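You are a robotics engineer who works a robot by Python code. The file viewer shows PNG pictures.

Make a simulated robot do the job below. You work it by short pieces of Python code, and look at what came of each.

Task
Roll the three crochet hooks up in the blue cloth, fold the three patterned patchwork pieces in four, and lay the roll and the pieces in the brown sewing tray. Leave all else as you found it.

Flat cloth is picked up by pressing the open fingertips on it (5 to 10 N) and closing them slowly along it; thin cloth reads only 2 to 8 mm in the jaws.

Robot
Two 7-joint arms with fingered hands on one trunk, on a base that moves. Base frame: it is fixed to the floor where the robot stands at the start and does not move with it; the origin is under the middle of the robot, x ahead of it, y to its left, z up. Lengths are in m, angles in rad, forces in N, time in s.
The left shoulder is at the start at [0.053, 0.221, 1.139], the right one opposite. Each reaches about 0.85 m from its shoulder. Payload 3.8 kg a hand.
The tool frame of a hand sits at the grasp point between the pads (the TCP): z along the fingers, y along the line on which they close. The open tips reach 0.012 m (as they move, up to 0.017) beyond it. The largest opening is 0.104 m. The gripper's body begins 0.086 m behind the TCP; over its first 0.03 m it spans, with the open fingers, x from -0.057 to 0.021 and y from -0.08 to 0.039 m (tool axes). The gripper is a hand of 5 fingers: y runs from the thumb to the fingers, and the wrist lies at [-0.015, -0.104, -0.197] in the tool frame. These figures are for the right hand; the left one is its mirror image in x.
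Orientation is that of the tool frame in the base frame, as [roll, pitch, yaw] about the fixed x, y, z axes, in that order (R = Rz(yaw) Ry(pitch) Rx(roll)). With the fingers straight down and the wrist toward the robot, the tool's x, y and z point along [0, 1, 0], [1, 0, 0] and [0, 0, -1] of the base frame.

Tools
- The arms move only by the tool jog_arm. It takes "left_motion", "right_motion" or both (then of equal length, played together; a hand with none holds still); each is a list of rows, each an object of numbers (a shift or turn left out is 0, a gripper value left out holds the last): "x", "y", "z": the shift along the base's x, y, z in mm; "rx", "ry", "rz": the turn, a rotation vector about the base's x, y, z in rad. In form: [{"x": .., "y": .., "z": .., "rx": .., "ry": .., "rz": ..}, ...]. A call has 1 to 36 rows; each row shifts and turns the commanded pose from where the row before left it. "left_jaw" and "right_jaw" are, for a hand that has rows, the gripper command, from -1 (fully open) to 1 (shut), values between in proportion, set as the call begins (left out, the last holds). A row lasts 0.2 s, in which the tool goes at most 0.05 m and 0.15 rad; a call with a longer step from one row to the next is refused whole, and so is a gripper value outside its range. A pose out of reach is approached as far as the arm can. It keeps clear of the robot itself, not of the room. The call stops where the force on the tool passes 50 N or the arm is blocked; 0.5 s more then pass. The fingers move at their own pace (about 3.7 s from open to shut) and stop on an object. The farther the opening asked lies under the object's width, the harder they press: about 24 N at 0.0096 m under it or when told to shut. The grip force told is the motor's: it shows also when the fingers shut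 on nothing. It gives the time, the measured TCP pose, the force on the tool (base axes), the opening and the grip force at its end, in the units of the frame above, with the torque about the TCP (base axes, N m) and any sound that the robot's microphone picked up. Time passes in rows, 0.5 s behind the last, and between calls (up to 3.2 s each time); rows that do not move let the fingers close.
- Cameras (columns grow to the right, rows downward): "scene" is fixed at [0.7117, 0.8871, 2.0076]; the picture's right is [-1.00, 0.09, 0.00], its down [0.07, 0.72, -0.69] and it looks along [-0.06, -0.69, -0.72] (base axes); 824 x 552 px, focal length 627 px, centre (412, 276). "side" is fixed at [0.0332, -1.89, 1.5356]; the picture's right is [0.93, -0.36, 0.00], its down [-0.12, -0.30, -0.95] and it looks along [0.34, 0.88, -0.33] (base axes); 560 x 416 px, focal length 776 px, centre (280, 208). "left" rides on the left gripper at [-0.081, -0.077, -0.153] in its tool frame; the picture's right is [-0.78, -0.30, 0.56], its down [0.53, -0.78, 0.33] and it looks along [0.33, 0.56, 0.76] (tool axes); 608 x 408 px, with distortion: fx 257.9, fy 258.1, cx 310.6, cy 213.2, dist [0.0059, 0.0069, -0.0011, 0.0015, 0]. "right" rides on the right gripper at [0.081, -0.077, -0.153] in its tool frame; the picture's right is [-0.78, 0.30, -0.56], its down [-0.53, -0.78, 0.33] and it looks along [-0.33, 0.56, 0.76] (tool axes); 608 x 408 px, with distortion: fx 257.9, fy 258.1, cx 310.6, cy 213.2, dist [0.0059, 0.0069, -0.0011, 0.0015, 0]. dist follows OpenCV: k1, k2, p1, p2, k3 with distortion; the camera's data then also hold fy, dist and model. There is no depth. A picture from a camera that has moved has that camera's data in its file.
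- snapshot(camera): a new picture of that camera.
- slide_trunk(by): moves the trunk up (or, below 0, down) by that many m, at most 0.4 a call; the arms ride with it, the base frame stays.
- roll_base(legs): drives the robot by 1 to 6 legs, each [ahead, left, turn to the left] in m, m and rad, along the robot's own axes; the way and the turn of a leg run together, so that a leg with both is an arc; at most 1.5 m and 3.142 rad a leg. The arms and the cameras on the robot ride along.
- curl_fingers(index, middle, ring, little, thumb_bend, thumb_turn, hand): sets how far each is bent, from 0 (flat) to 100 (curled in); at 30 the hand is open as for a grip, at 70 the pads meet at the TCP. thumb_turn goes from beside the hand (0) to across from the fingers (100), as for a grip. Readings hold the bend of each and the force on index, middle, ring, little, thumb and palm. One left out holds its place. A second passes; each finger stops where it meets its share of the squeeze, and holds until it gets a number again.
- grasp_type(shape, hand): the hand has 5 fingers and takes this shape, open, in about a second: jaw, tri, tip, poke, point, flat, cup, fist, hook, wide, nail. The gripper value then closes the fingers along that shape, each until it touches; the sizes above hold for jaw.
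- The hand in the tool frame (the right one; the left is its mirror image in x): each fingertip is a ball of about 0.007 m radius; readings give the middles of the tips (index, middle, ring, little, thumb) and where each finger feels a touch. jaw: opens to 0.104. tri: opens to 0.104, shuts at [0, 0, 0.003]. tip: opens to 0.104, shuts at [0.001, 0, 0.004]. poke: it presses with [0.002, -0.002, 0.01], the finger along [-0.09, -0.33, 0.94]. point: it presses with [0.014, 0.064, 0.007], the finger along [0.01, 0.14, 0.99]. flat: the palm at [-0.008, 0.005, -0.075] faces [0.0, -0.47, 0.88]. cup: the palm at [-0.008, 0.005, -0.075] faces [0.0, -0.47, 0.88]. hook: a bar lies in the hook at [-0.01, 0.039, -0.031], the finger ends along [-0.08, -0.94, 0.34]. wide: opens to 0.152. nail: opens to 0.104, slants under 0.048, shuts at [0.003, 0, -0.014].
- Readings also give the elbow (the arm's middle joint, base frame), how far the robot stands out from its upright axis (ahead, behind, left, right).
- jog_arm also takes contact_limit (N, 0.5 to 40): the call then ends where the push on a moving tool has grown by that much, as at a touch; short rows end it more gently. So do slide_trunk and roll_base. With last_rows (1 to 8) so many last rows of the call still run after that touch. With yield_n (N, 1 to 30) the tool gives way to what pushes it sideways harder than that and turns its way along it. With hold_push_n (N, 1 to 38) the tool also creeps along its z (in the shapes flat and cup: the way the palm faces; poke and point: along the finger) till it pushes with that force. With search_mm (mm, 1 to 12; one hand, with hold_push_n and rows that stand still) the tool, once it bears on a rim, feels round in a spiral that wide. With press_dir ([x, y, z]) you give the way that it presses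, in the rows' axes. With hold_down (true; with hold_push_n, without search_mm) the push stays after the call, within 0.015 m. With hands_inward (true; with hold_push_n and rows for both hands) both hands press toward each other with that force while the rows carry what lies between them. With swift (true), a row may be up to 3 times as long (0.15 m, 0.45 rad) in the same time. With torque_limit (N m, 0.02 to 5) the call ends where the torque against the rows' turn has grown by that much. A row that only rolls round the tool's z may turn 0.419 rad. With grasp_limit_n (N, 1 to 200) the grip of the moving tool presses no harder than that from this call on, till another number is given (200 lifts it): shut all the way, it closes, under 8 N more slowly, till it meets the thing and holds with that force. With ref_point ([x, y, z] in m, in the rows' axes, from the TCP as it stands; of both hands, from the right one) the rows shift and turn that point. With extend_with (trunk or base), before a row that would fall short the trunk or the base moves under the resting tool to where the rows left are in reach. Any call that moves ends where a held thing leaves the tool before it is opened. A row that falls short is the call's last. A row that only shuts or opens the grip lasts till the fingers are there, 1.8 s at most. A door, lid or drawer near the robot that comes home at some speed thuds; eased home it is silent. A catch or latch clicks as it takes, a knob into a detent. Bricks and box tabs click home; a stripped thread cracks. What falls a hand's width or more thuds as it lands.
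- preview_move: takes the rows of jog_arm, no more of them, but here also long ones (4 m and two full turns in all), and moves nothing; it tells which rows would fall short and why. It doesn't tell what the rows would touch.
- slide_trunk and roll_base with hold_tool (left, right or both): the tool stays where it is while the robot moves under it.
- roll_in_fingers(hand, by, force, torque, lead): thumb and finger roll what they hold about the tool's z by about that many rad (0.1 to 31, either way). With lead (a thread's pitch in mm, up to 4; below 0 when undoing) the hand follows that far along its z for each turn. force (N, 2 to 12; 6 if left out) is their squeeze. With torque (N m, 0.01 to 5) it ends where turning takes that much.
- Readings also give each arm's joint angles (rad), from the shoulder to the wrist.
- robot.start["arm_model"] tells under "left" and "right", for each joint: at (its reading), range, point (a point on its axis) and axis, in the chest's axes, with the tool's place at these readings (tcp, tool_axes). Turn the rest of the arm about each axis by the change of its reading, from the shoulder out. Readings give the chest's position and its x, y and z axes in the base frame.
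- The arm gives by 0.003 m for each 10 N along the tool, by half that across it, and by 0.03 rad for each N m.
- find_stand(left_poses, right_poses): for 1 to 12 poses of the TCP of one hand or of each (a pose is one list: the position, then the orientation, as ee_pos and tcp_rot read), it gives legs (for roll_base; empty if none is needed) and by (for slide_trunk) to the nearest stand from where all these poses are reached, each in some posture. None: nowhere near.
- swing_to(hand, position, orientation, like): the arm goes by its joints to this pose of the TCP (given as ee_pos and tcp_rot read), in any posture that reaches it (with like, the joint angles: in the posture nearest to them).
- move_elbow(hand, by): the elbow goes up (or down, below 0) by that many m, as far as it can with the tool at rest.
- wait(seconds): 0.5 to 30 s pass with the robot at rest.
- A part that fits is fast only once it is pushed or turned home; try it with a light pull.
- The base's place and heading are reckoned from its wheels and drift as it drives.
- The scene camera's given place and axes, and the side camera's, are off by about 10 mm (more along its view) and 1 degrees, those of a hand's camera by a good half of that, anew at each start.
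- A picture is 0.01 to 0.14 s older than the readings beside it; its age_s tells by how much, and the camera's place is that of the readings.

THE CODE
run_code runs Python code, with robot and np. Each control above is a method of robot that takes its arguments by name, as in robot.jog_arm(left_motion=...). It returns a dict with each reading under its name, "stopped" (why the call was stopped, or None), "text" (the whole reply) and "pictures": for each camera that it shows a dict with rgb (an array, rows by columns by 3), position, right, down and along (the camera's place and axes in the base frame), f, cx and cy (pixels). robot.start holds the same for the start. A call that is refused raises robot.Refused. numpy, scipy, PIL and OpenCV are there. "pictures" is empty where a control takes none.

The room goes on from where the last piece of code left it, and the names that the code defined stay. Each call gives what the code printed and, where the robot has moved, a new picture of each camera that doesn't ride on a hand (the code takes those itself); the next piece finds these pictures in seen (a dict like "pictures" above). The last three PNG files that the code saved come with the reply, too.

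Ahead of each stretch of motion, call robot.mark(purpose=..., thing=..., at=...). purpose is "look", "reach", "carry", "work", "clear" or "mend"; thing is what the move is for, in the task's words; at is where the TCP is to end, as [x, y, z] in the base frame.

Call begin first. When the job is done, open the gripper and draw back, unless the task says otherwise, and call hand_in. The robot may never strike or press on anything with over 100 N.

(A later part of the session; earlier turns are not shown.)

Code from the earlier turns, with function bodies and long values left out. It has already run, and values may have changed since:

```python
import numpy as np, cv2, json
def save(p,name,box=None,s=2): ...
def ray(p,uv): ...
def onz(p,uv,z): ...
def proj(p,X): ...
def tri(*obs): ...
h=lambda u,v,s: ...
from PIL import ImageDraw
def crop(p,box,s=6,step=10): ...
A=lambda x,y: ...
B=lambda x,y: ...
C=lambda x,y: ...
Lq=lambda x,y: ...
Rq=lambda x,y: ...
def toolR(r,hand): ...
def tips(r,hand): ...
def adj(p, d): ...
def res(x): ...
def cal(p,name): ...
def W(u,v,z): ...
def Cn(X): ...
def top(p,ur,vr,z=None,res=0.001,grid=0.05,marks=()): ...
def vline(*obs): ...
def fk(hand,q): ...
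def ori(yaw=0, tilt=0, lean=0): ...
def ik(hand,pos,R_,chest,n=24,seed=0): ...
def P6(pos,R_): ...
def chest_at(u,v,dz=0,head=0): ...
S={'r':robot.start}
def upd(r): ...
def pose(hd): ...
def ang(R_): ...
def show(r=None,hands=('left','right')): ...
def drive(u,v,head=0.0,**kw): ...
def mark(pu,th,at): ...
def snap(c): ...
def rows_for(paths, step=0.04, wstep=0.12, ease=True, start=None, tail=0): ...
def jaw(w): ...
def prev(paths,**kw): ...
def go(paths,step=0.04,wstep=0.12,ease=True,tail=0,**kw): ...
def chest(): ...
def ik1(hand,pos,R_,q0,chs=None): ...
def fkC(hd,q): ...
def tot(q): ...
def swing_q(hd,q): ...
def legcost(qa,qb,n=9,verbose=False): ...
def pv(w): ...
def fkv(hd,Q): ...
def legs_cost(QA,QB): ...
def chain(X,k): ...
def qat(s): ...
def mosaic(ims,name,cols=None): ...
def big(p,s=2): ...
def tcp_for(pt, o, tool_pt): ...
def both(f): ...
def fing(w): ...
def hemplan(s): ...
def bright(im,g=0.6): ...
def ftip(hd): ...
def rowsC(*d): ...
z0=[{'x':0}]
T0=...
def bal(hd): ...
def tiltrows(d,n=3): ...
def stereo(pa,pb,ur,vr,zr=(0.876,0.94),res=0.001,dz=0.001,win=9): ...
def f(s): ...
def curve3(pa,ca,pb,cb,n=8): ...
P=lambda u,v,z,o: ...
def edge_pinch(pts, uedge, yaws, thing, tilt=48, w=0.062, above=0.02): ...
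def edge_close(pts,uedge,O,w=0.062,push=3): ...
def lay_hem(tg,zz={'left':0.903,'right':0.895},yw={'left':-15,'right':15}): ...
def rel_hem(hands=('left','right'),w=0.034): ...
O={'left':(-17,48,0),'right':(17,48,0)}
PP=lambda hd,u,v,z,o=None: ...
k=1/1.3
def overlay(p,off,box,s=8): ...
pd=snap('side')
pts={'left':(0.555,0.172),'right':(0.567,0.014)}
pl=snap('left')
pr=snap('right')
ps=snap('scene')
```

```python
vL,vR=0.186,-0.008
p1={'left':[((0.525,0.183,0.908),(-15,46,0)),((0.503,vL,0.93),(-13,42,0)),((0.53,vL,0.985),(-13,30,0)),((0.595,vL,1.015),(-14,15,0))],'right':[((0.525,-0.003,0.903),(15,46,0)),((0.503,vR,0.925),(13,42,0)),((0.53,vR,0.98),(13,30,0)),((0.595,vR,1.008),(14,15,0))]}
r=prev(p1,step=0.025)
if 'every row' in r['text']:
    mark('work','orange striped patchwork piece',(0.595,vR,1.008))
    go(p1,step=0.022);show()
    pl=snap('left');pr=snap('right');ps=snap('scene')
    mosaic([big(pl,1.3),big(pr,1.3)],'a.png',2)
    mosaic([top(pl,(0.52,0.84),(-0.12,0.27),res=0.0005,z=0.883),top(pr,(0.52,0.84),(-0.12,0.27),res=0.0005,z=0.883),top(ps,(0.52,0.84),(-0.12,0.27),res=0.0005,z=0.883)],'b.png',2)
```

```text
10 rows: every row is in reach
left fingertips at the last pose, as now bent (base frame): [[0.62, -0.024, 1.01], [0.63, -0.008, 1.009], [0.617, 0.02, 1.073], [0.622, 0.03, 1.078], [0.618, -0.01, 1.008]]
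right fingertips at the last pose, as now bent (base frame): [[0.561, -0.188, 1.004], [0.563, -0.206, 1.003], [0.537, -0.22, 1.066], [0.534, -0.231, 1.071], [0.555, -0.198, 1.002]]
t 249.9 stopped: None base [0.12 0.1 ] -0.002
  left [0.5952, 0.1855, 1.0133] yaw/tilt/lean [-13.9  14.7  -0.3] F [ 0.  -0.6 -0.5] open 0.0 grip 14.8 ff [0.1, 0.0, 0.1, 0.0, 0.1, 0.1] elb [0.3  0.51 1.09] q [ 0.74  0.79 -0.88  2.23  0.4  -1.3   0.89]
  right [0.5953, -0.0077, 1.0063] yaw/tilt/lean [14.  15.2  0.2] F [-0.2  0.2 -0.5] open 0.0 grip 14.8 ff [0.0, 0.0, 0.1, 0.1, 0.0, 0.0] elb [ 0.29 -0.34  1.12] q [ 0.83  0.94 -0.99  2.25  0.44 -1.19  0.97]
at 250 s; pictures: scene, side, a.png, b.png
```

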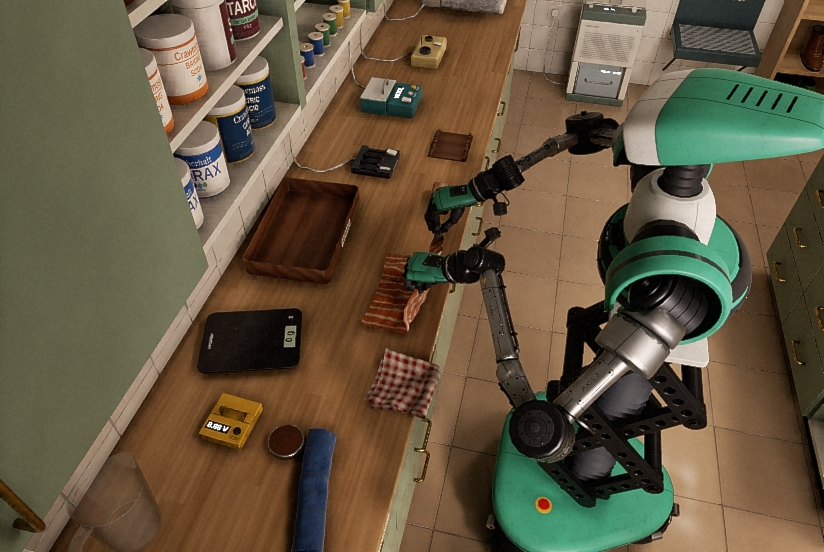

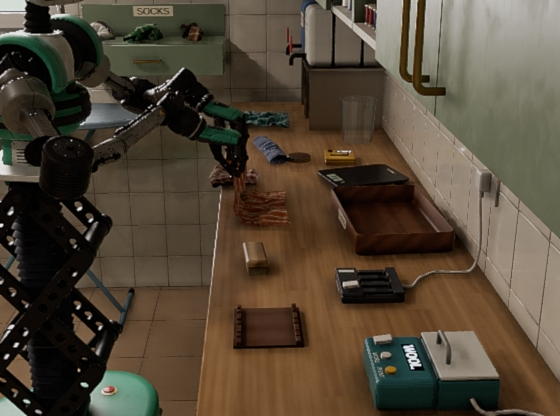

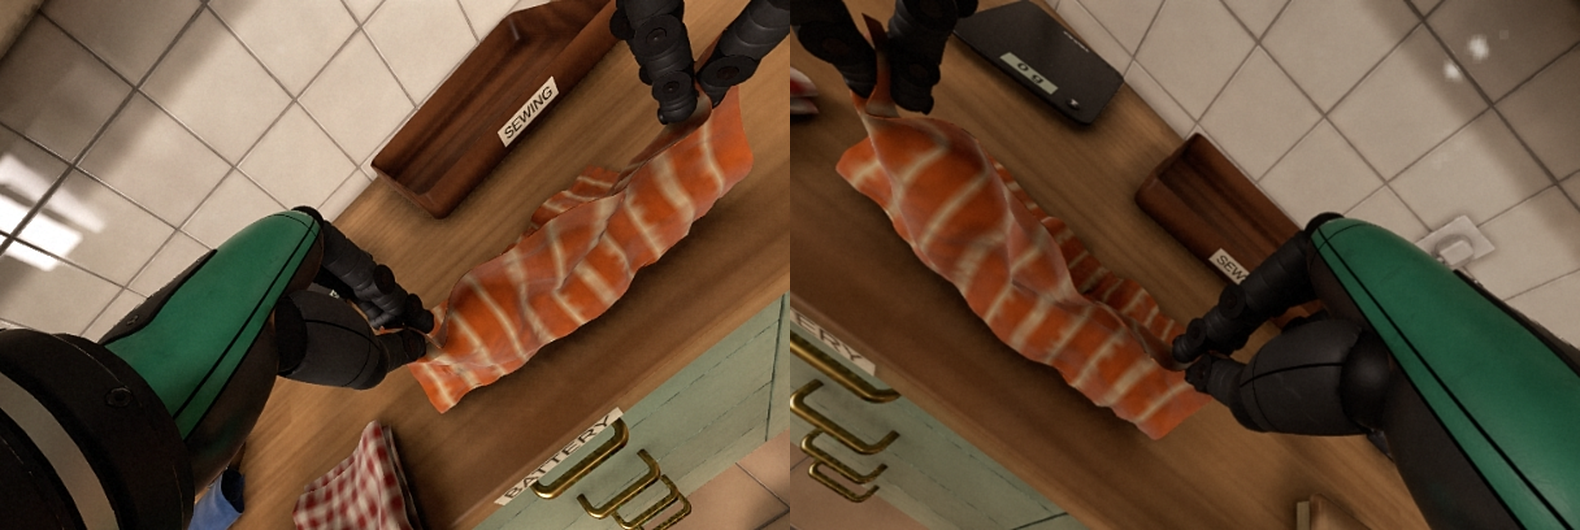

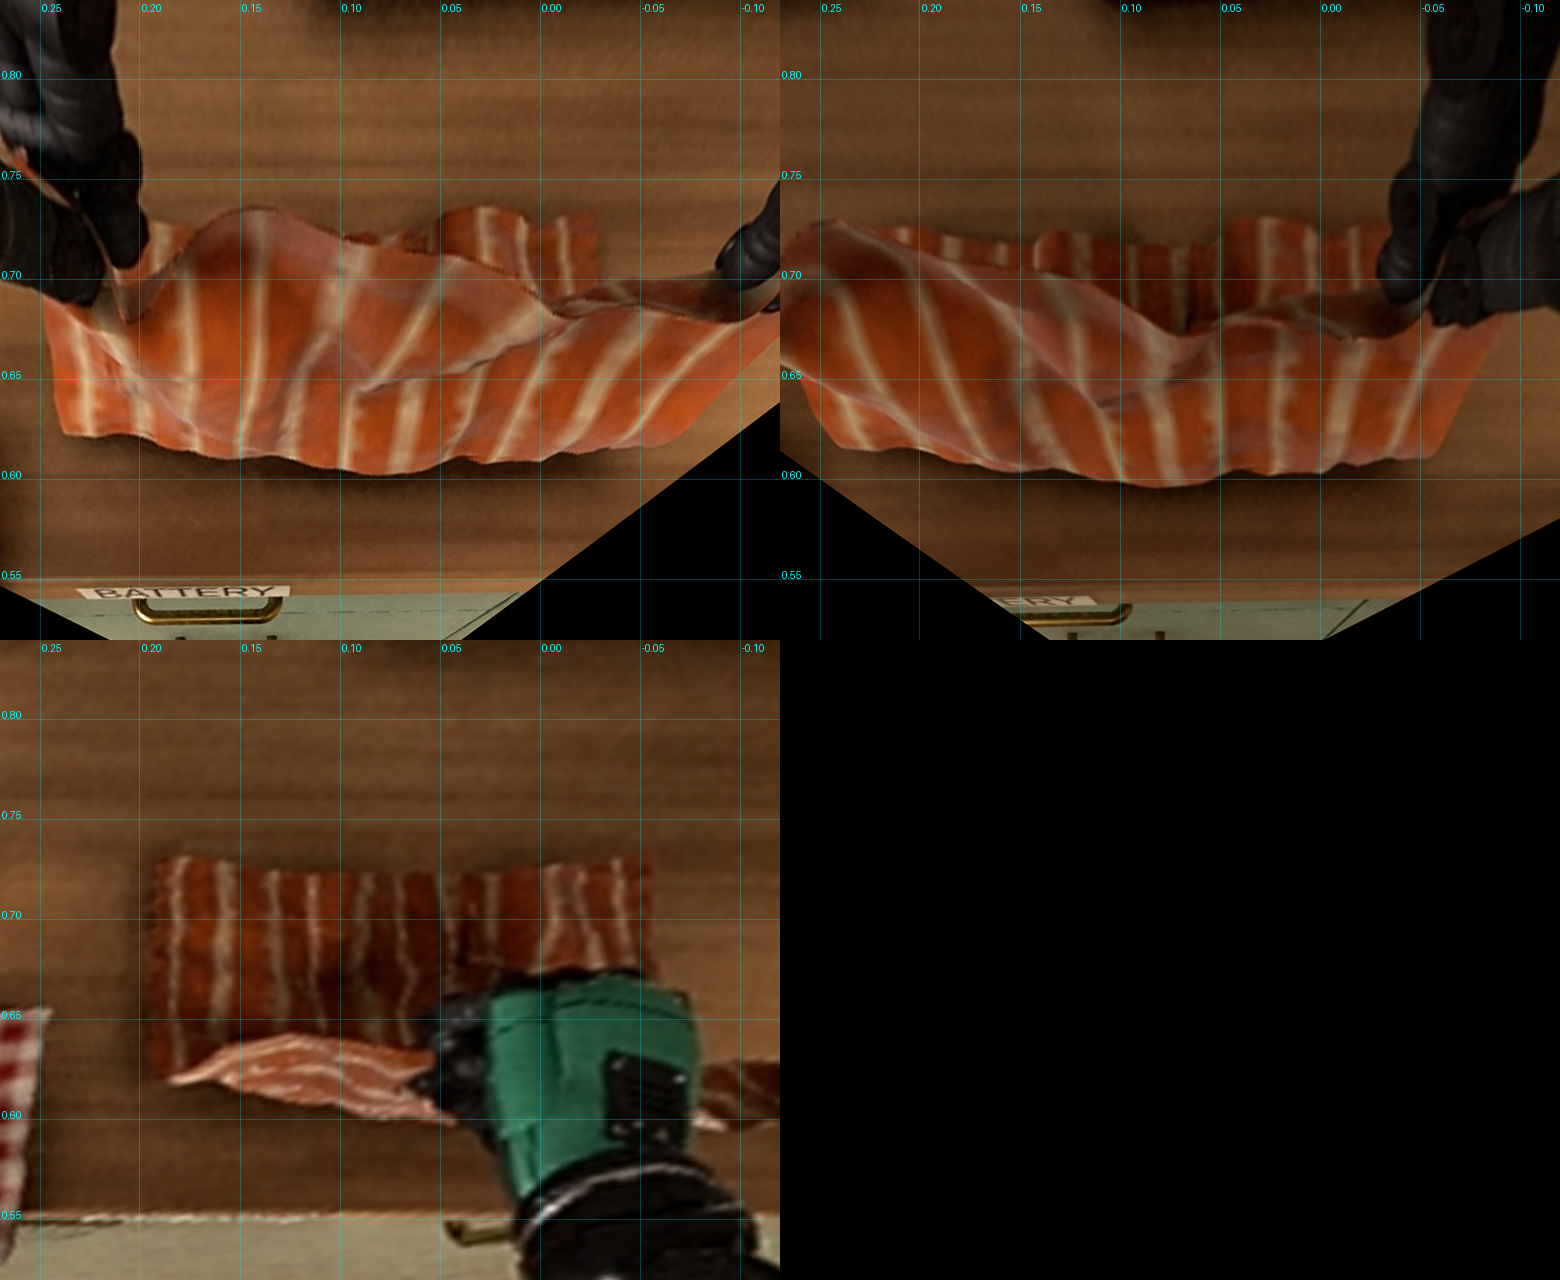

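```python
tg={'left':(0.697,0.195),'right':(0.702,-0.013)}
mark('work','orange striped patchwork piece',(0.702,-0.013,0.895))
lay_hem(tg);show()
pl=snap('left');pr=snap('right');ps=snap('scene')
mosaic([big(pl,1.3),big(pr,1.3)],'a.png',2)
mosaic([top(pl,(0.56,0.80),(-0.12,0.27),res=0.0005,z=0.883),top(pr,(0.56,0.80),(-0.12,0.27),res=0.0005,z=0.883),top(ps,(0.56,0.80),(-0.12,0.27),res=0.0005,z=0.883)],'b.png',2)
```

```text
t 252.5 stopped: None base [0.12 0.1 ] -0.002
  left [0.6975, 0.1951, 0.9033] yaw/tilt/lean [-15.3 -14.8   0.5] F [ 0.8 -1.3 -0.7] open 0.0 grip 15.0 ff [0.1, 0.0, 0.0, 0.0, 0.1, 0.1] elb [0.38 0.41 1.1 ] q [ 1.02  0.39 -0.98  1.29  0.78 -1.34  0.43]
  right [0.7022, -0.0136, 0.896] yaw/tilt/lean [ 15.1 -15.1   0. ] F [ 0.3  1.2 -0.1] open 0.0 grip 15.6 ff [0.1, 0.1, 0.0, 0.1, 0.1, 0.1] elb [ 0.39 -0.23  1.12] q [ 1.08  0.46 -1.1   1.26  0.89 -1.26  0.44]
at 253 s; pictures: scene, side, a.png, b.png
```

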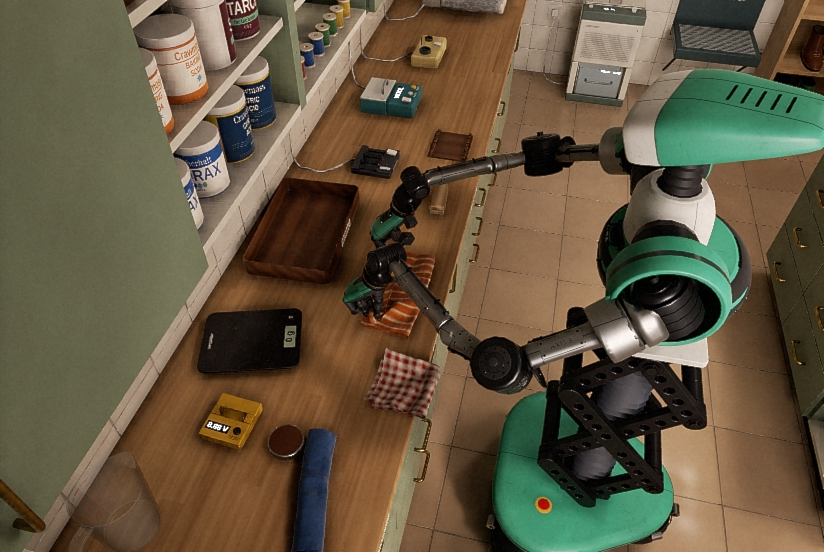

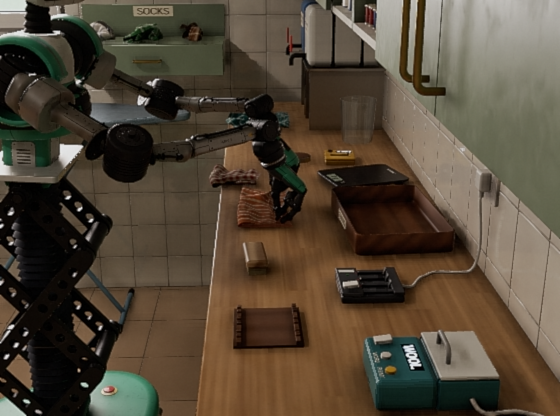

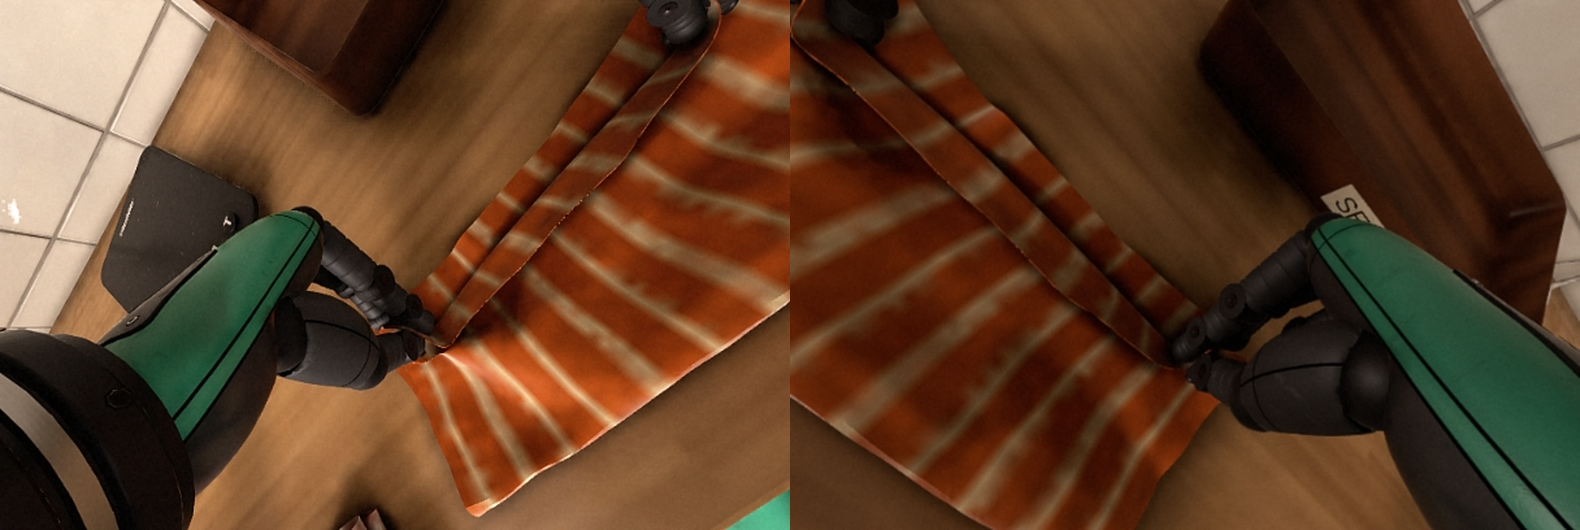

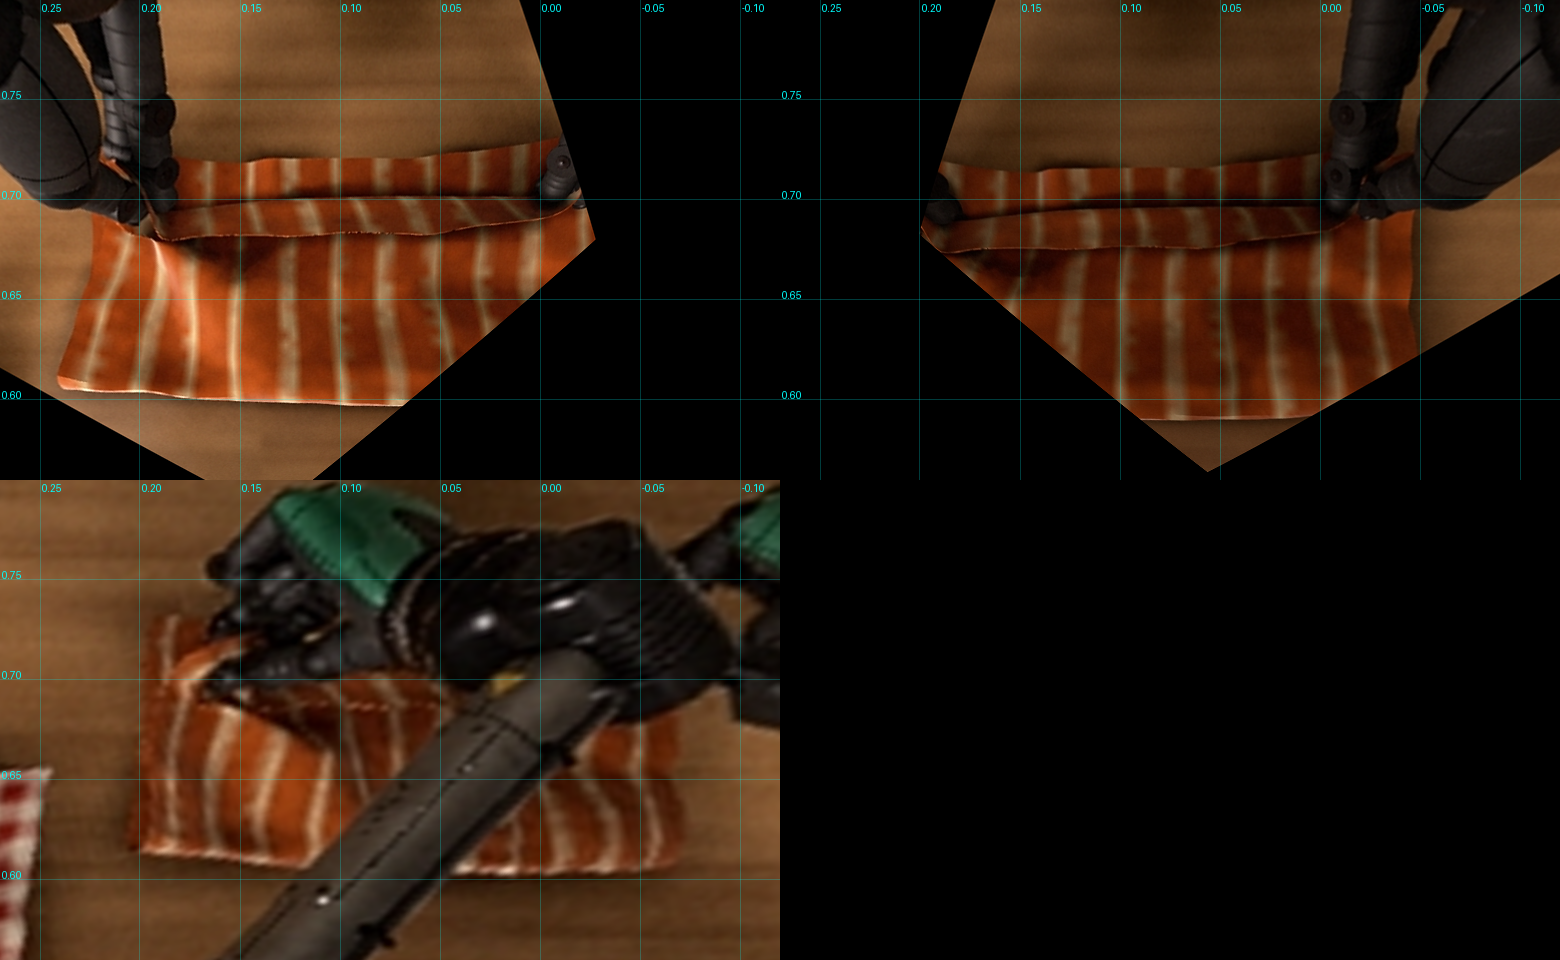

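```python
def rel_hem(hands=('left','right'),w=0.034):
    mm={}
    for hd in hands:
        s=1 if hd=='left' else -1
        mm[hd+'_motion']=rowsC((1,-s*1.5,0),(4,-s*0.5,0.5),(6,-s*1,0.5),(7,-s*1,0.5),(8,-s*1,0.5),(8,-s*1,0.5),(8,-s*1,0.5),(6,0,3));mm[hd+'_jaw']=jaw(w)
    return upd(robot.jog_arm(**mm))
mark('clear','orange striped patchwork piece',(0.75,-0.006,0.902))
rel_hem();show()
pl=snap('left');pr=snap('right');ps=snap('scene')
mosaic([big(pl,1.3),big(pr,1.3)],'a.png',2)
mosaic([top(pl,(0.56,0.80),(-0.12,0.27),res=0.0005,z=0.886),top(pr,(0.56,0.80),(-0.12,0.27),res=0.0005,z=0.886),top(ps,(0.56,0.80),(-0.12,0.27),res=0.0005,z=0.886)],'b.png',2)
```

```text
t 255.2 stopped: None base [0.12 0.1 ] -0.002
  left [0.7456, 0.1883, 0.9087] yaw/tilt/lean [-15.3 -14.8   0.5] F [ 0.6 -0.2 -0.9] open 0.0362 grip 0.0 ff [0.0, 0.1, 0.0, 0.0, 0.0, 0.1] elb [0.41 0.36 1.12] q [ 1.13  0.23 -0.97  0.95  0.79 -1.27  0.29]
  right [0.7495, -0.006, 0.9015] yaw/tilt/lean [ 15.1 -15.1   0.1] F [ 0.4 -0.2  0. ] open 0.0356 grip 0.0 ff [0.0, 0.1, 0.0, 0.0, 0.1, 0.0] elb [ 0.41 -0.18  1.13] q [ 1.18  0.29 -1.08  0.93  0.92 -1.21  0.29]
at 255 s; pictures: scene, side, a.png, b.png
```

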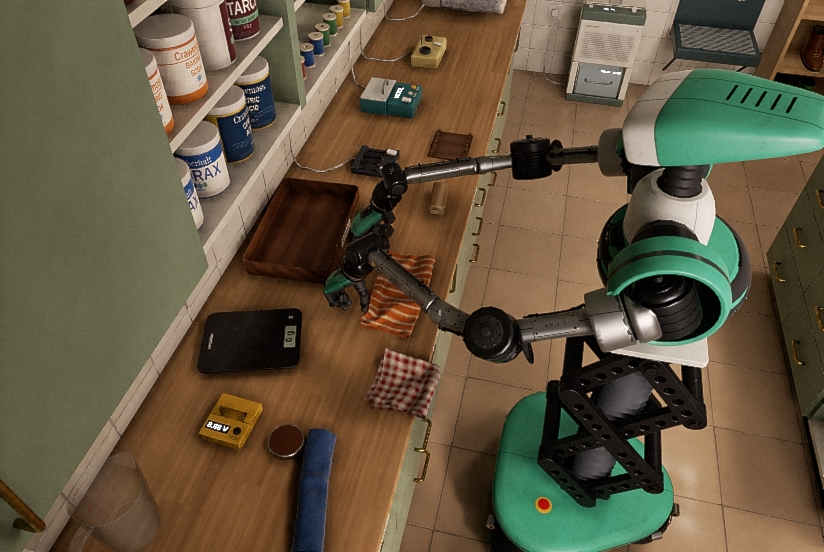

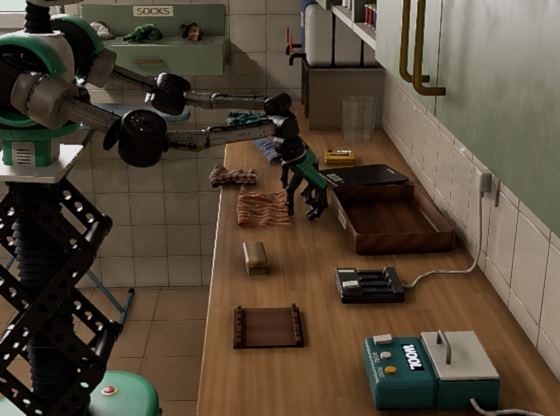

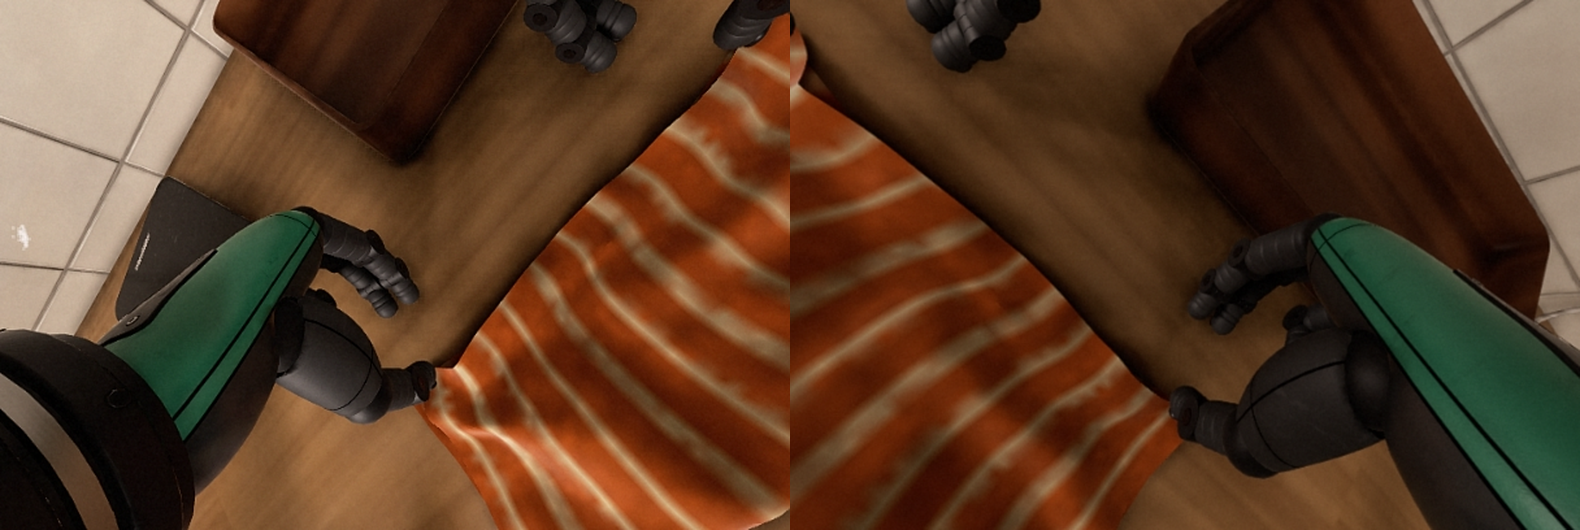

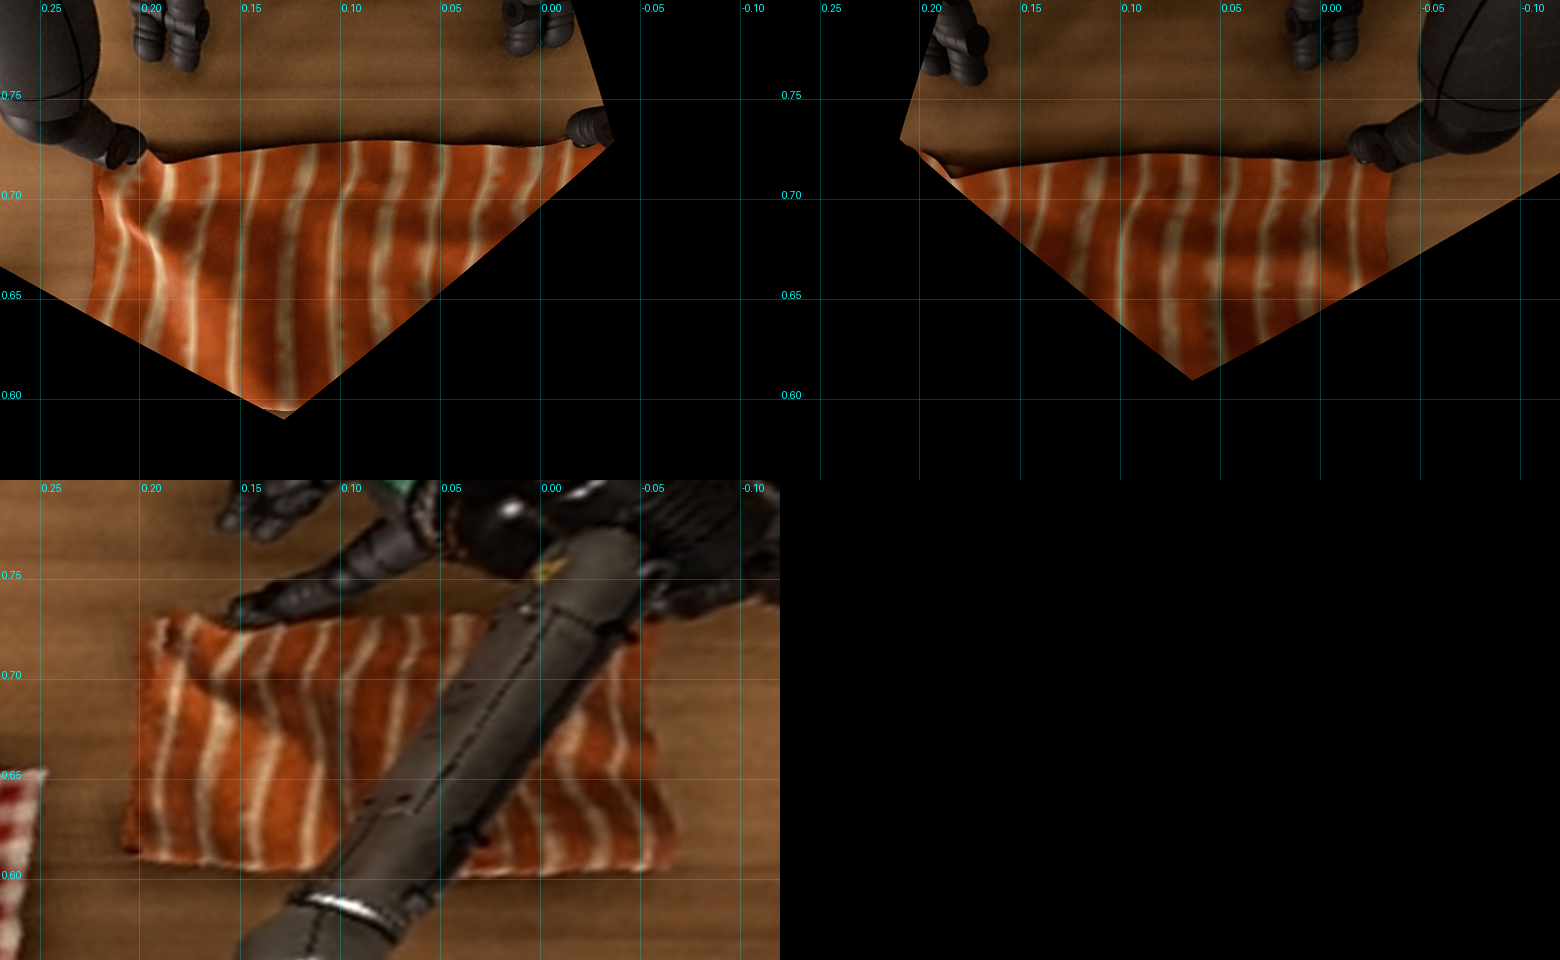

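```python
def to_mid(u,v,hd='left',other=None,thing=''):
    p=Cn(pose('left')[0]);q=Cn(pose('right')[0])
    pa={'left':[((p[0]-0.012,p[1]-0.003,0.945),(-22,-10,0)),((u+0.01,v+0.035,0.96),(-62,0,0)),((u,v,0.925),(-90,0.8,0)),((u,v,0.903),(-90,0.8,0))],
        'right':[((q[0]-0.012,q[1]-0.008,0.94),(15,-10,0)),((0.65,v-0.17,0.98),(15,10,0)),((0.585,v-0.225,0.988),(15,28,0)),((0.575,v-0.235,0.988),(15,32,0))]}
    r=prev(pa,step=0.035,wstep=0.14)
    if 'every row' not in r['text']: return False
    mark('reach',thing,(u,v,0.897))
    go(pa,step=0.035,wstep=0.14,left_jaw=jaw(0.056),right_jaw=jaw(0.062))
    r=S['r'];T0['left']=toolR(r,'left').T@np.array(r['left_torque'])
    upd(robot.jog_arm(left_motion=z0*5,hold_push_n=8));show();print(bal('left'),S['r']['left_fingertips'],[l for l in S['r']['text'].split('\n') if 'reach' in l])
    return True
to_mid(0.659,0.094,thing='orange striped patchwork piece')
pl=snap('left');pr=snap('right');ps=snap('scene')
mosaic([big(pl,1.3),big(pr,1.3)],'a.png',2)
mosaic([top(pl,(0.52,0.80),(-0.12,0.27),res=0.0005,z=0.886),top(ps,(0.52,0.80),(-0.12,0.27),res=0.0005,z=0.886)],'b.png',2)
```

```text
12 rows: every row is in reach
left fingertips at the last pose, as now bent (base frame): [[0.638, -0.141, 0.9], [0.655, -0.146, 0.9], [0.681, -0.121, 0.959], [0.692, -0.124, 0.965], [0.663, -0.096, 0.9]]
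right fingertips at the last pose, as now bent (base frame): [[0.523, -0.309, 0.998], [0.522, -0.326, 0.998], [0.464, -0.34, 1.031], [0.458, -0.351, 1.037], [0.481, -0.316, 0.973]]
t 259.7 stopped: None base [0.12 0.1 ] -0.002
  left [0.6593, 0.0935, 0.8958] yaw/tilt/lean [-89.7   0.4  -0.1] F [-0.1 -1.   8.6] open 0.0562 grip 0.0 ff [0.1, 0.0, 0.0, 0.0, 0.0, 0.0] elb [0.39 0.37 1.09] q [ 1.01  0.24 -0.93  1.06  1.39 -1.27 -1.04]
  right [0.5745, -0.141, 0.9885] yaw/tilt/lean [14.5 32.1  0.2] F [ 0.2  0.5 -0.3] open 0.0602 grip 0.1 ff [0.0, 0.0, 0.0, 0.0, 0.1, 0.0] elb [ 0.17 -0.41  1.23] q [ 0.35  1.56 -0.82  2.34 -0.28 -0.55  1.68]
(np.float64(-0.0276), np.float64(-8.6)) [[-0.0089, 0.0352, 0.0039], [0.0091, 0.0355, 0.0034], [0.0251, -0.007, -0.0558], [0.0371, -0.0074, -0.0622], [-0.0001, -0.0355, 0.0037]] []
at 260 s; pictures: scene, side, a.png, b.png
```

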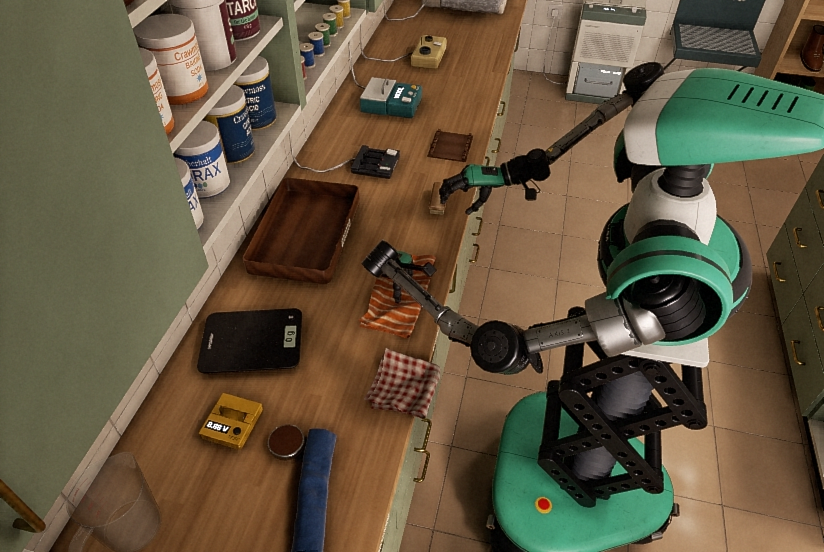

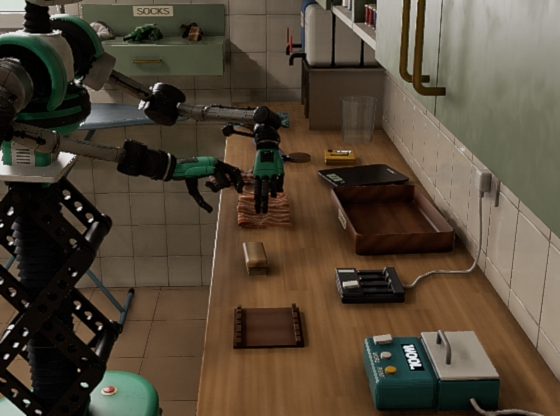

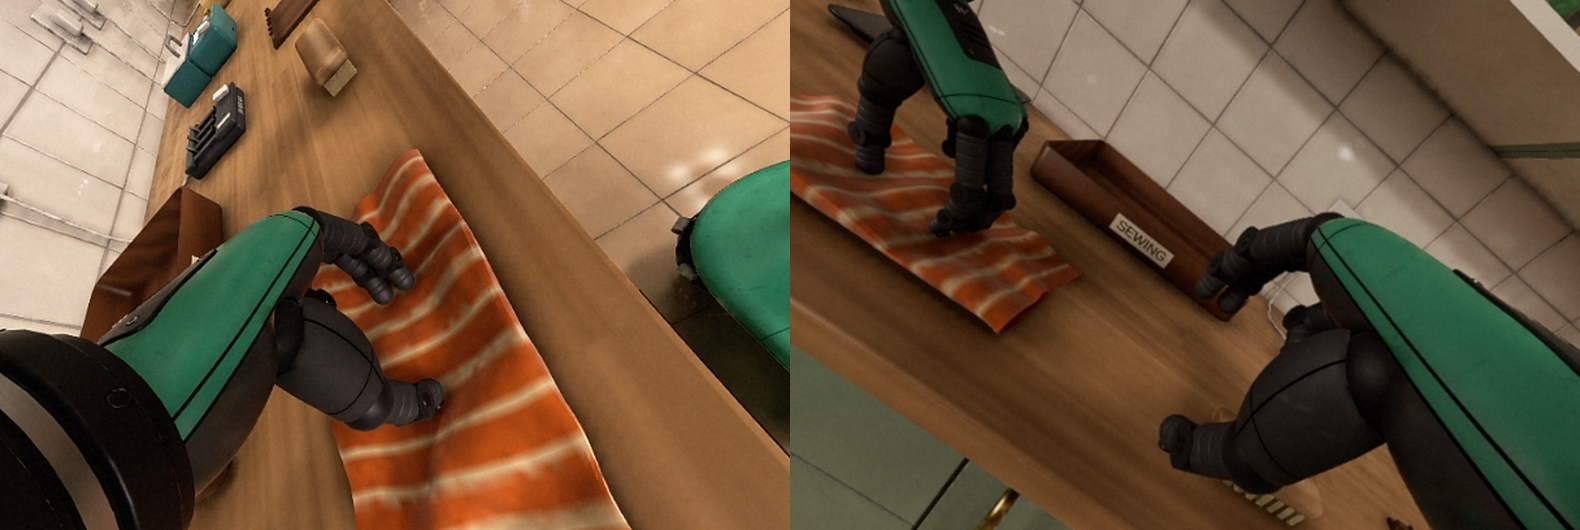

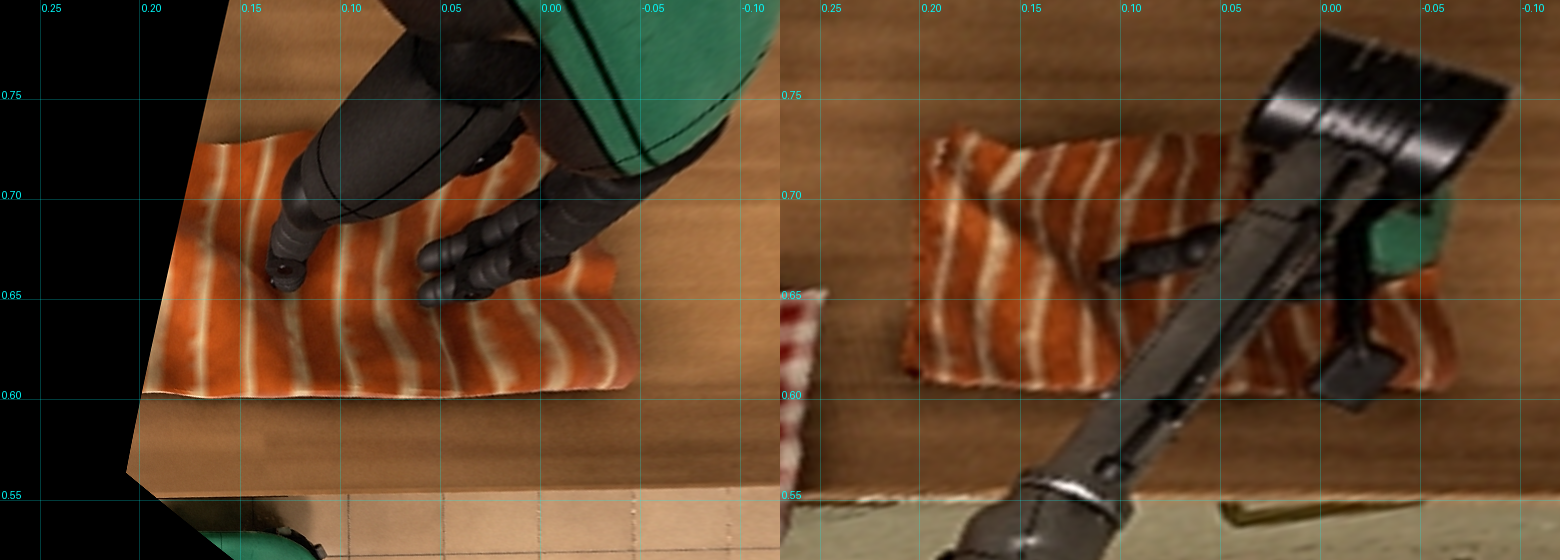

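```python
mark('work','orange striped patchwork piece',(0.659,0.094,0.896))
upd(robot.jog_arm(**tiltrows({'left':-0.6},1),hold_push_n=8));b=bal('left');print(b)
if abs(b[0])<0.018:
    upd(robot.jog_arm(left_motion=z0*10,left_jaw=1,hold_push_n=8,grasp_limit_n=15));show(hands=['left']);print(bal('left'),S['r']['left_fingertips'])
pl=snap('left');pr=snap('right');ps=snap('scene')
mosaic([big(pl,1.3),big(pr,1.3)],'a.png',2)
mosaic([top(pl,(0.52,0.80),(-0.12,0.27),res=0.0005,z=0.886),top(ps,(0.52,0.80),(-0.12,0.27),res=0.0005,z=0.886)],'b.png',2)
```

```text
(np.float64(0.0331), np.float64(-6.4))
at 261 s; pictures: scene, side, a.png, b.png
```

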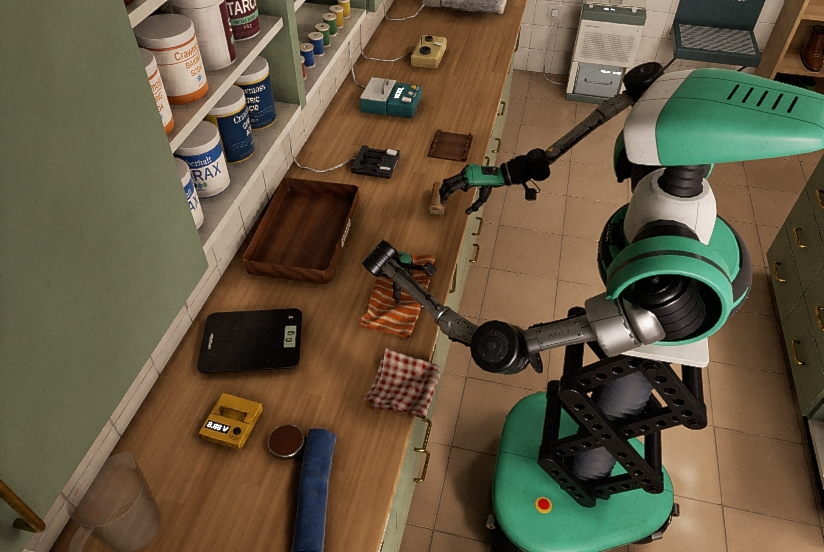

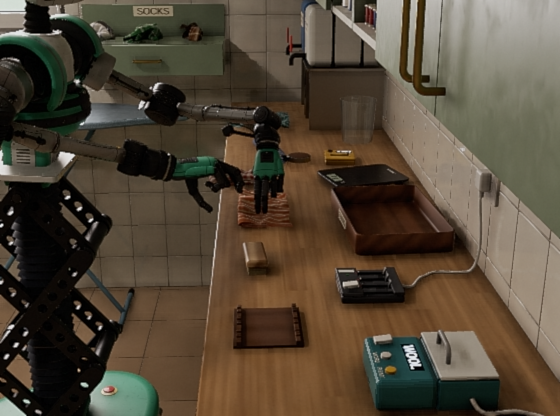

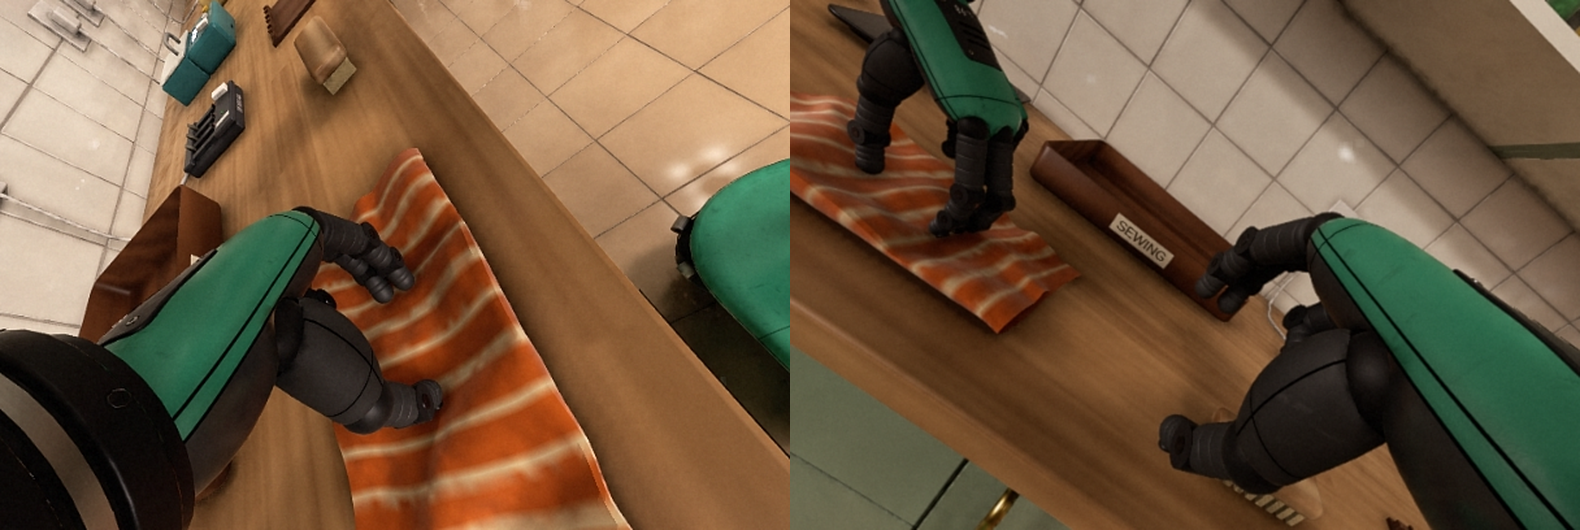

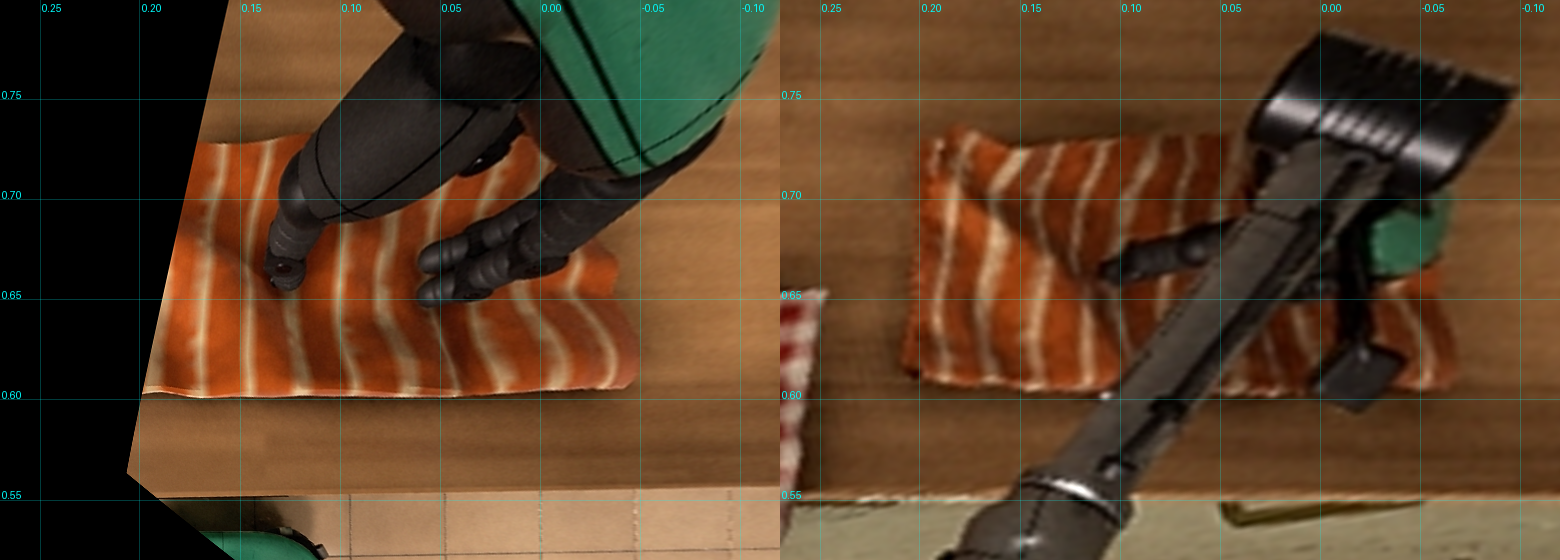

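```python
upd(robot.jog_arm(**tiltrows({'left':0.3},9),left_jaw=1,hold_push_n=8,grasp_limit_n=15));show(hands=['left']);print(bal('left'),S['r']['left_fingertips'])
pl=snap('left');pr=snap('right');ps=snap('scene')
mosaic([big(pl,1.3),big(pr,1.3)],'a.png',2)
mosaic([top(pl,(0.52,0.80),(-0.12,0.27),res=0.0005,z=0.886),top(ps,(0.52,0.80),(-0.12,0.27),res=0.0005,z=0.886)],'b.png',2)
```

```text
t 263.5 stopped: None base [0.12 0.1 ] -0.002
  left [0.6591, 0.0942, 0.8962] yaw/tilt/lean [-89.5   0.3   0.1] F [-0.3  1.3  8.2] open 0.0 grip 0.1 ff [0.0, 0.1, 0.0, 0.0, 0.1, 0.0] elb [0.39 0.37 1.09] q [ 1.01  0.24 -0.93  1.06  1.38 -1.26 -1.03]
(np.float64(-0.0197), np.float64(-8.2)) [[-0.0088, 0.0011, 0.0038], [0.0091, 0.0049, 0.004], [0.0251, -0.007, -0.0558], [0.0371, -0.0074, -0.0622], [0.0006, -0.0138, 0.0041]]
at 265 s; pictures: scene, side, a.png, b.png
```

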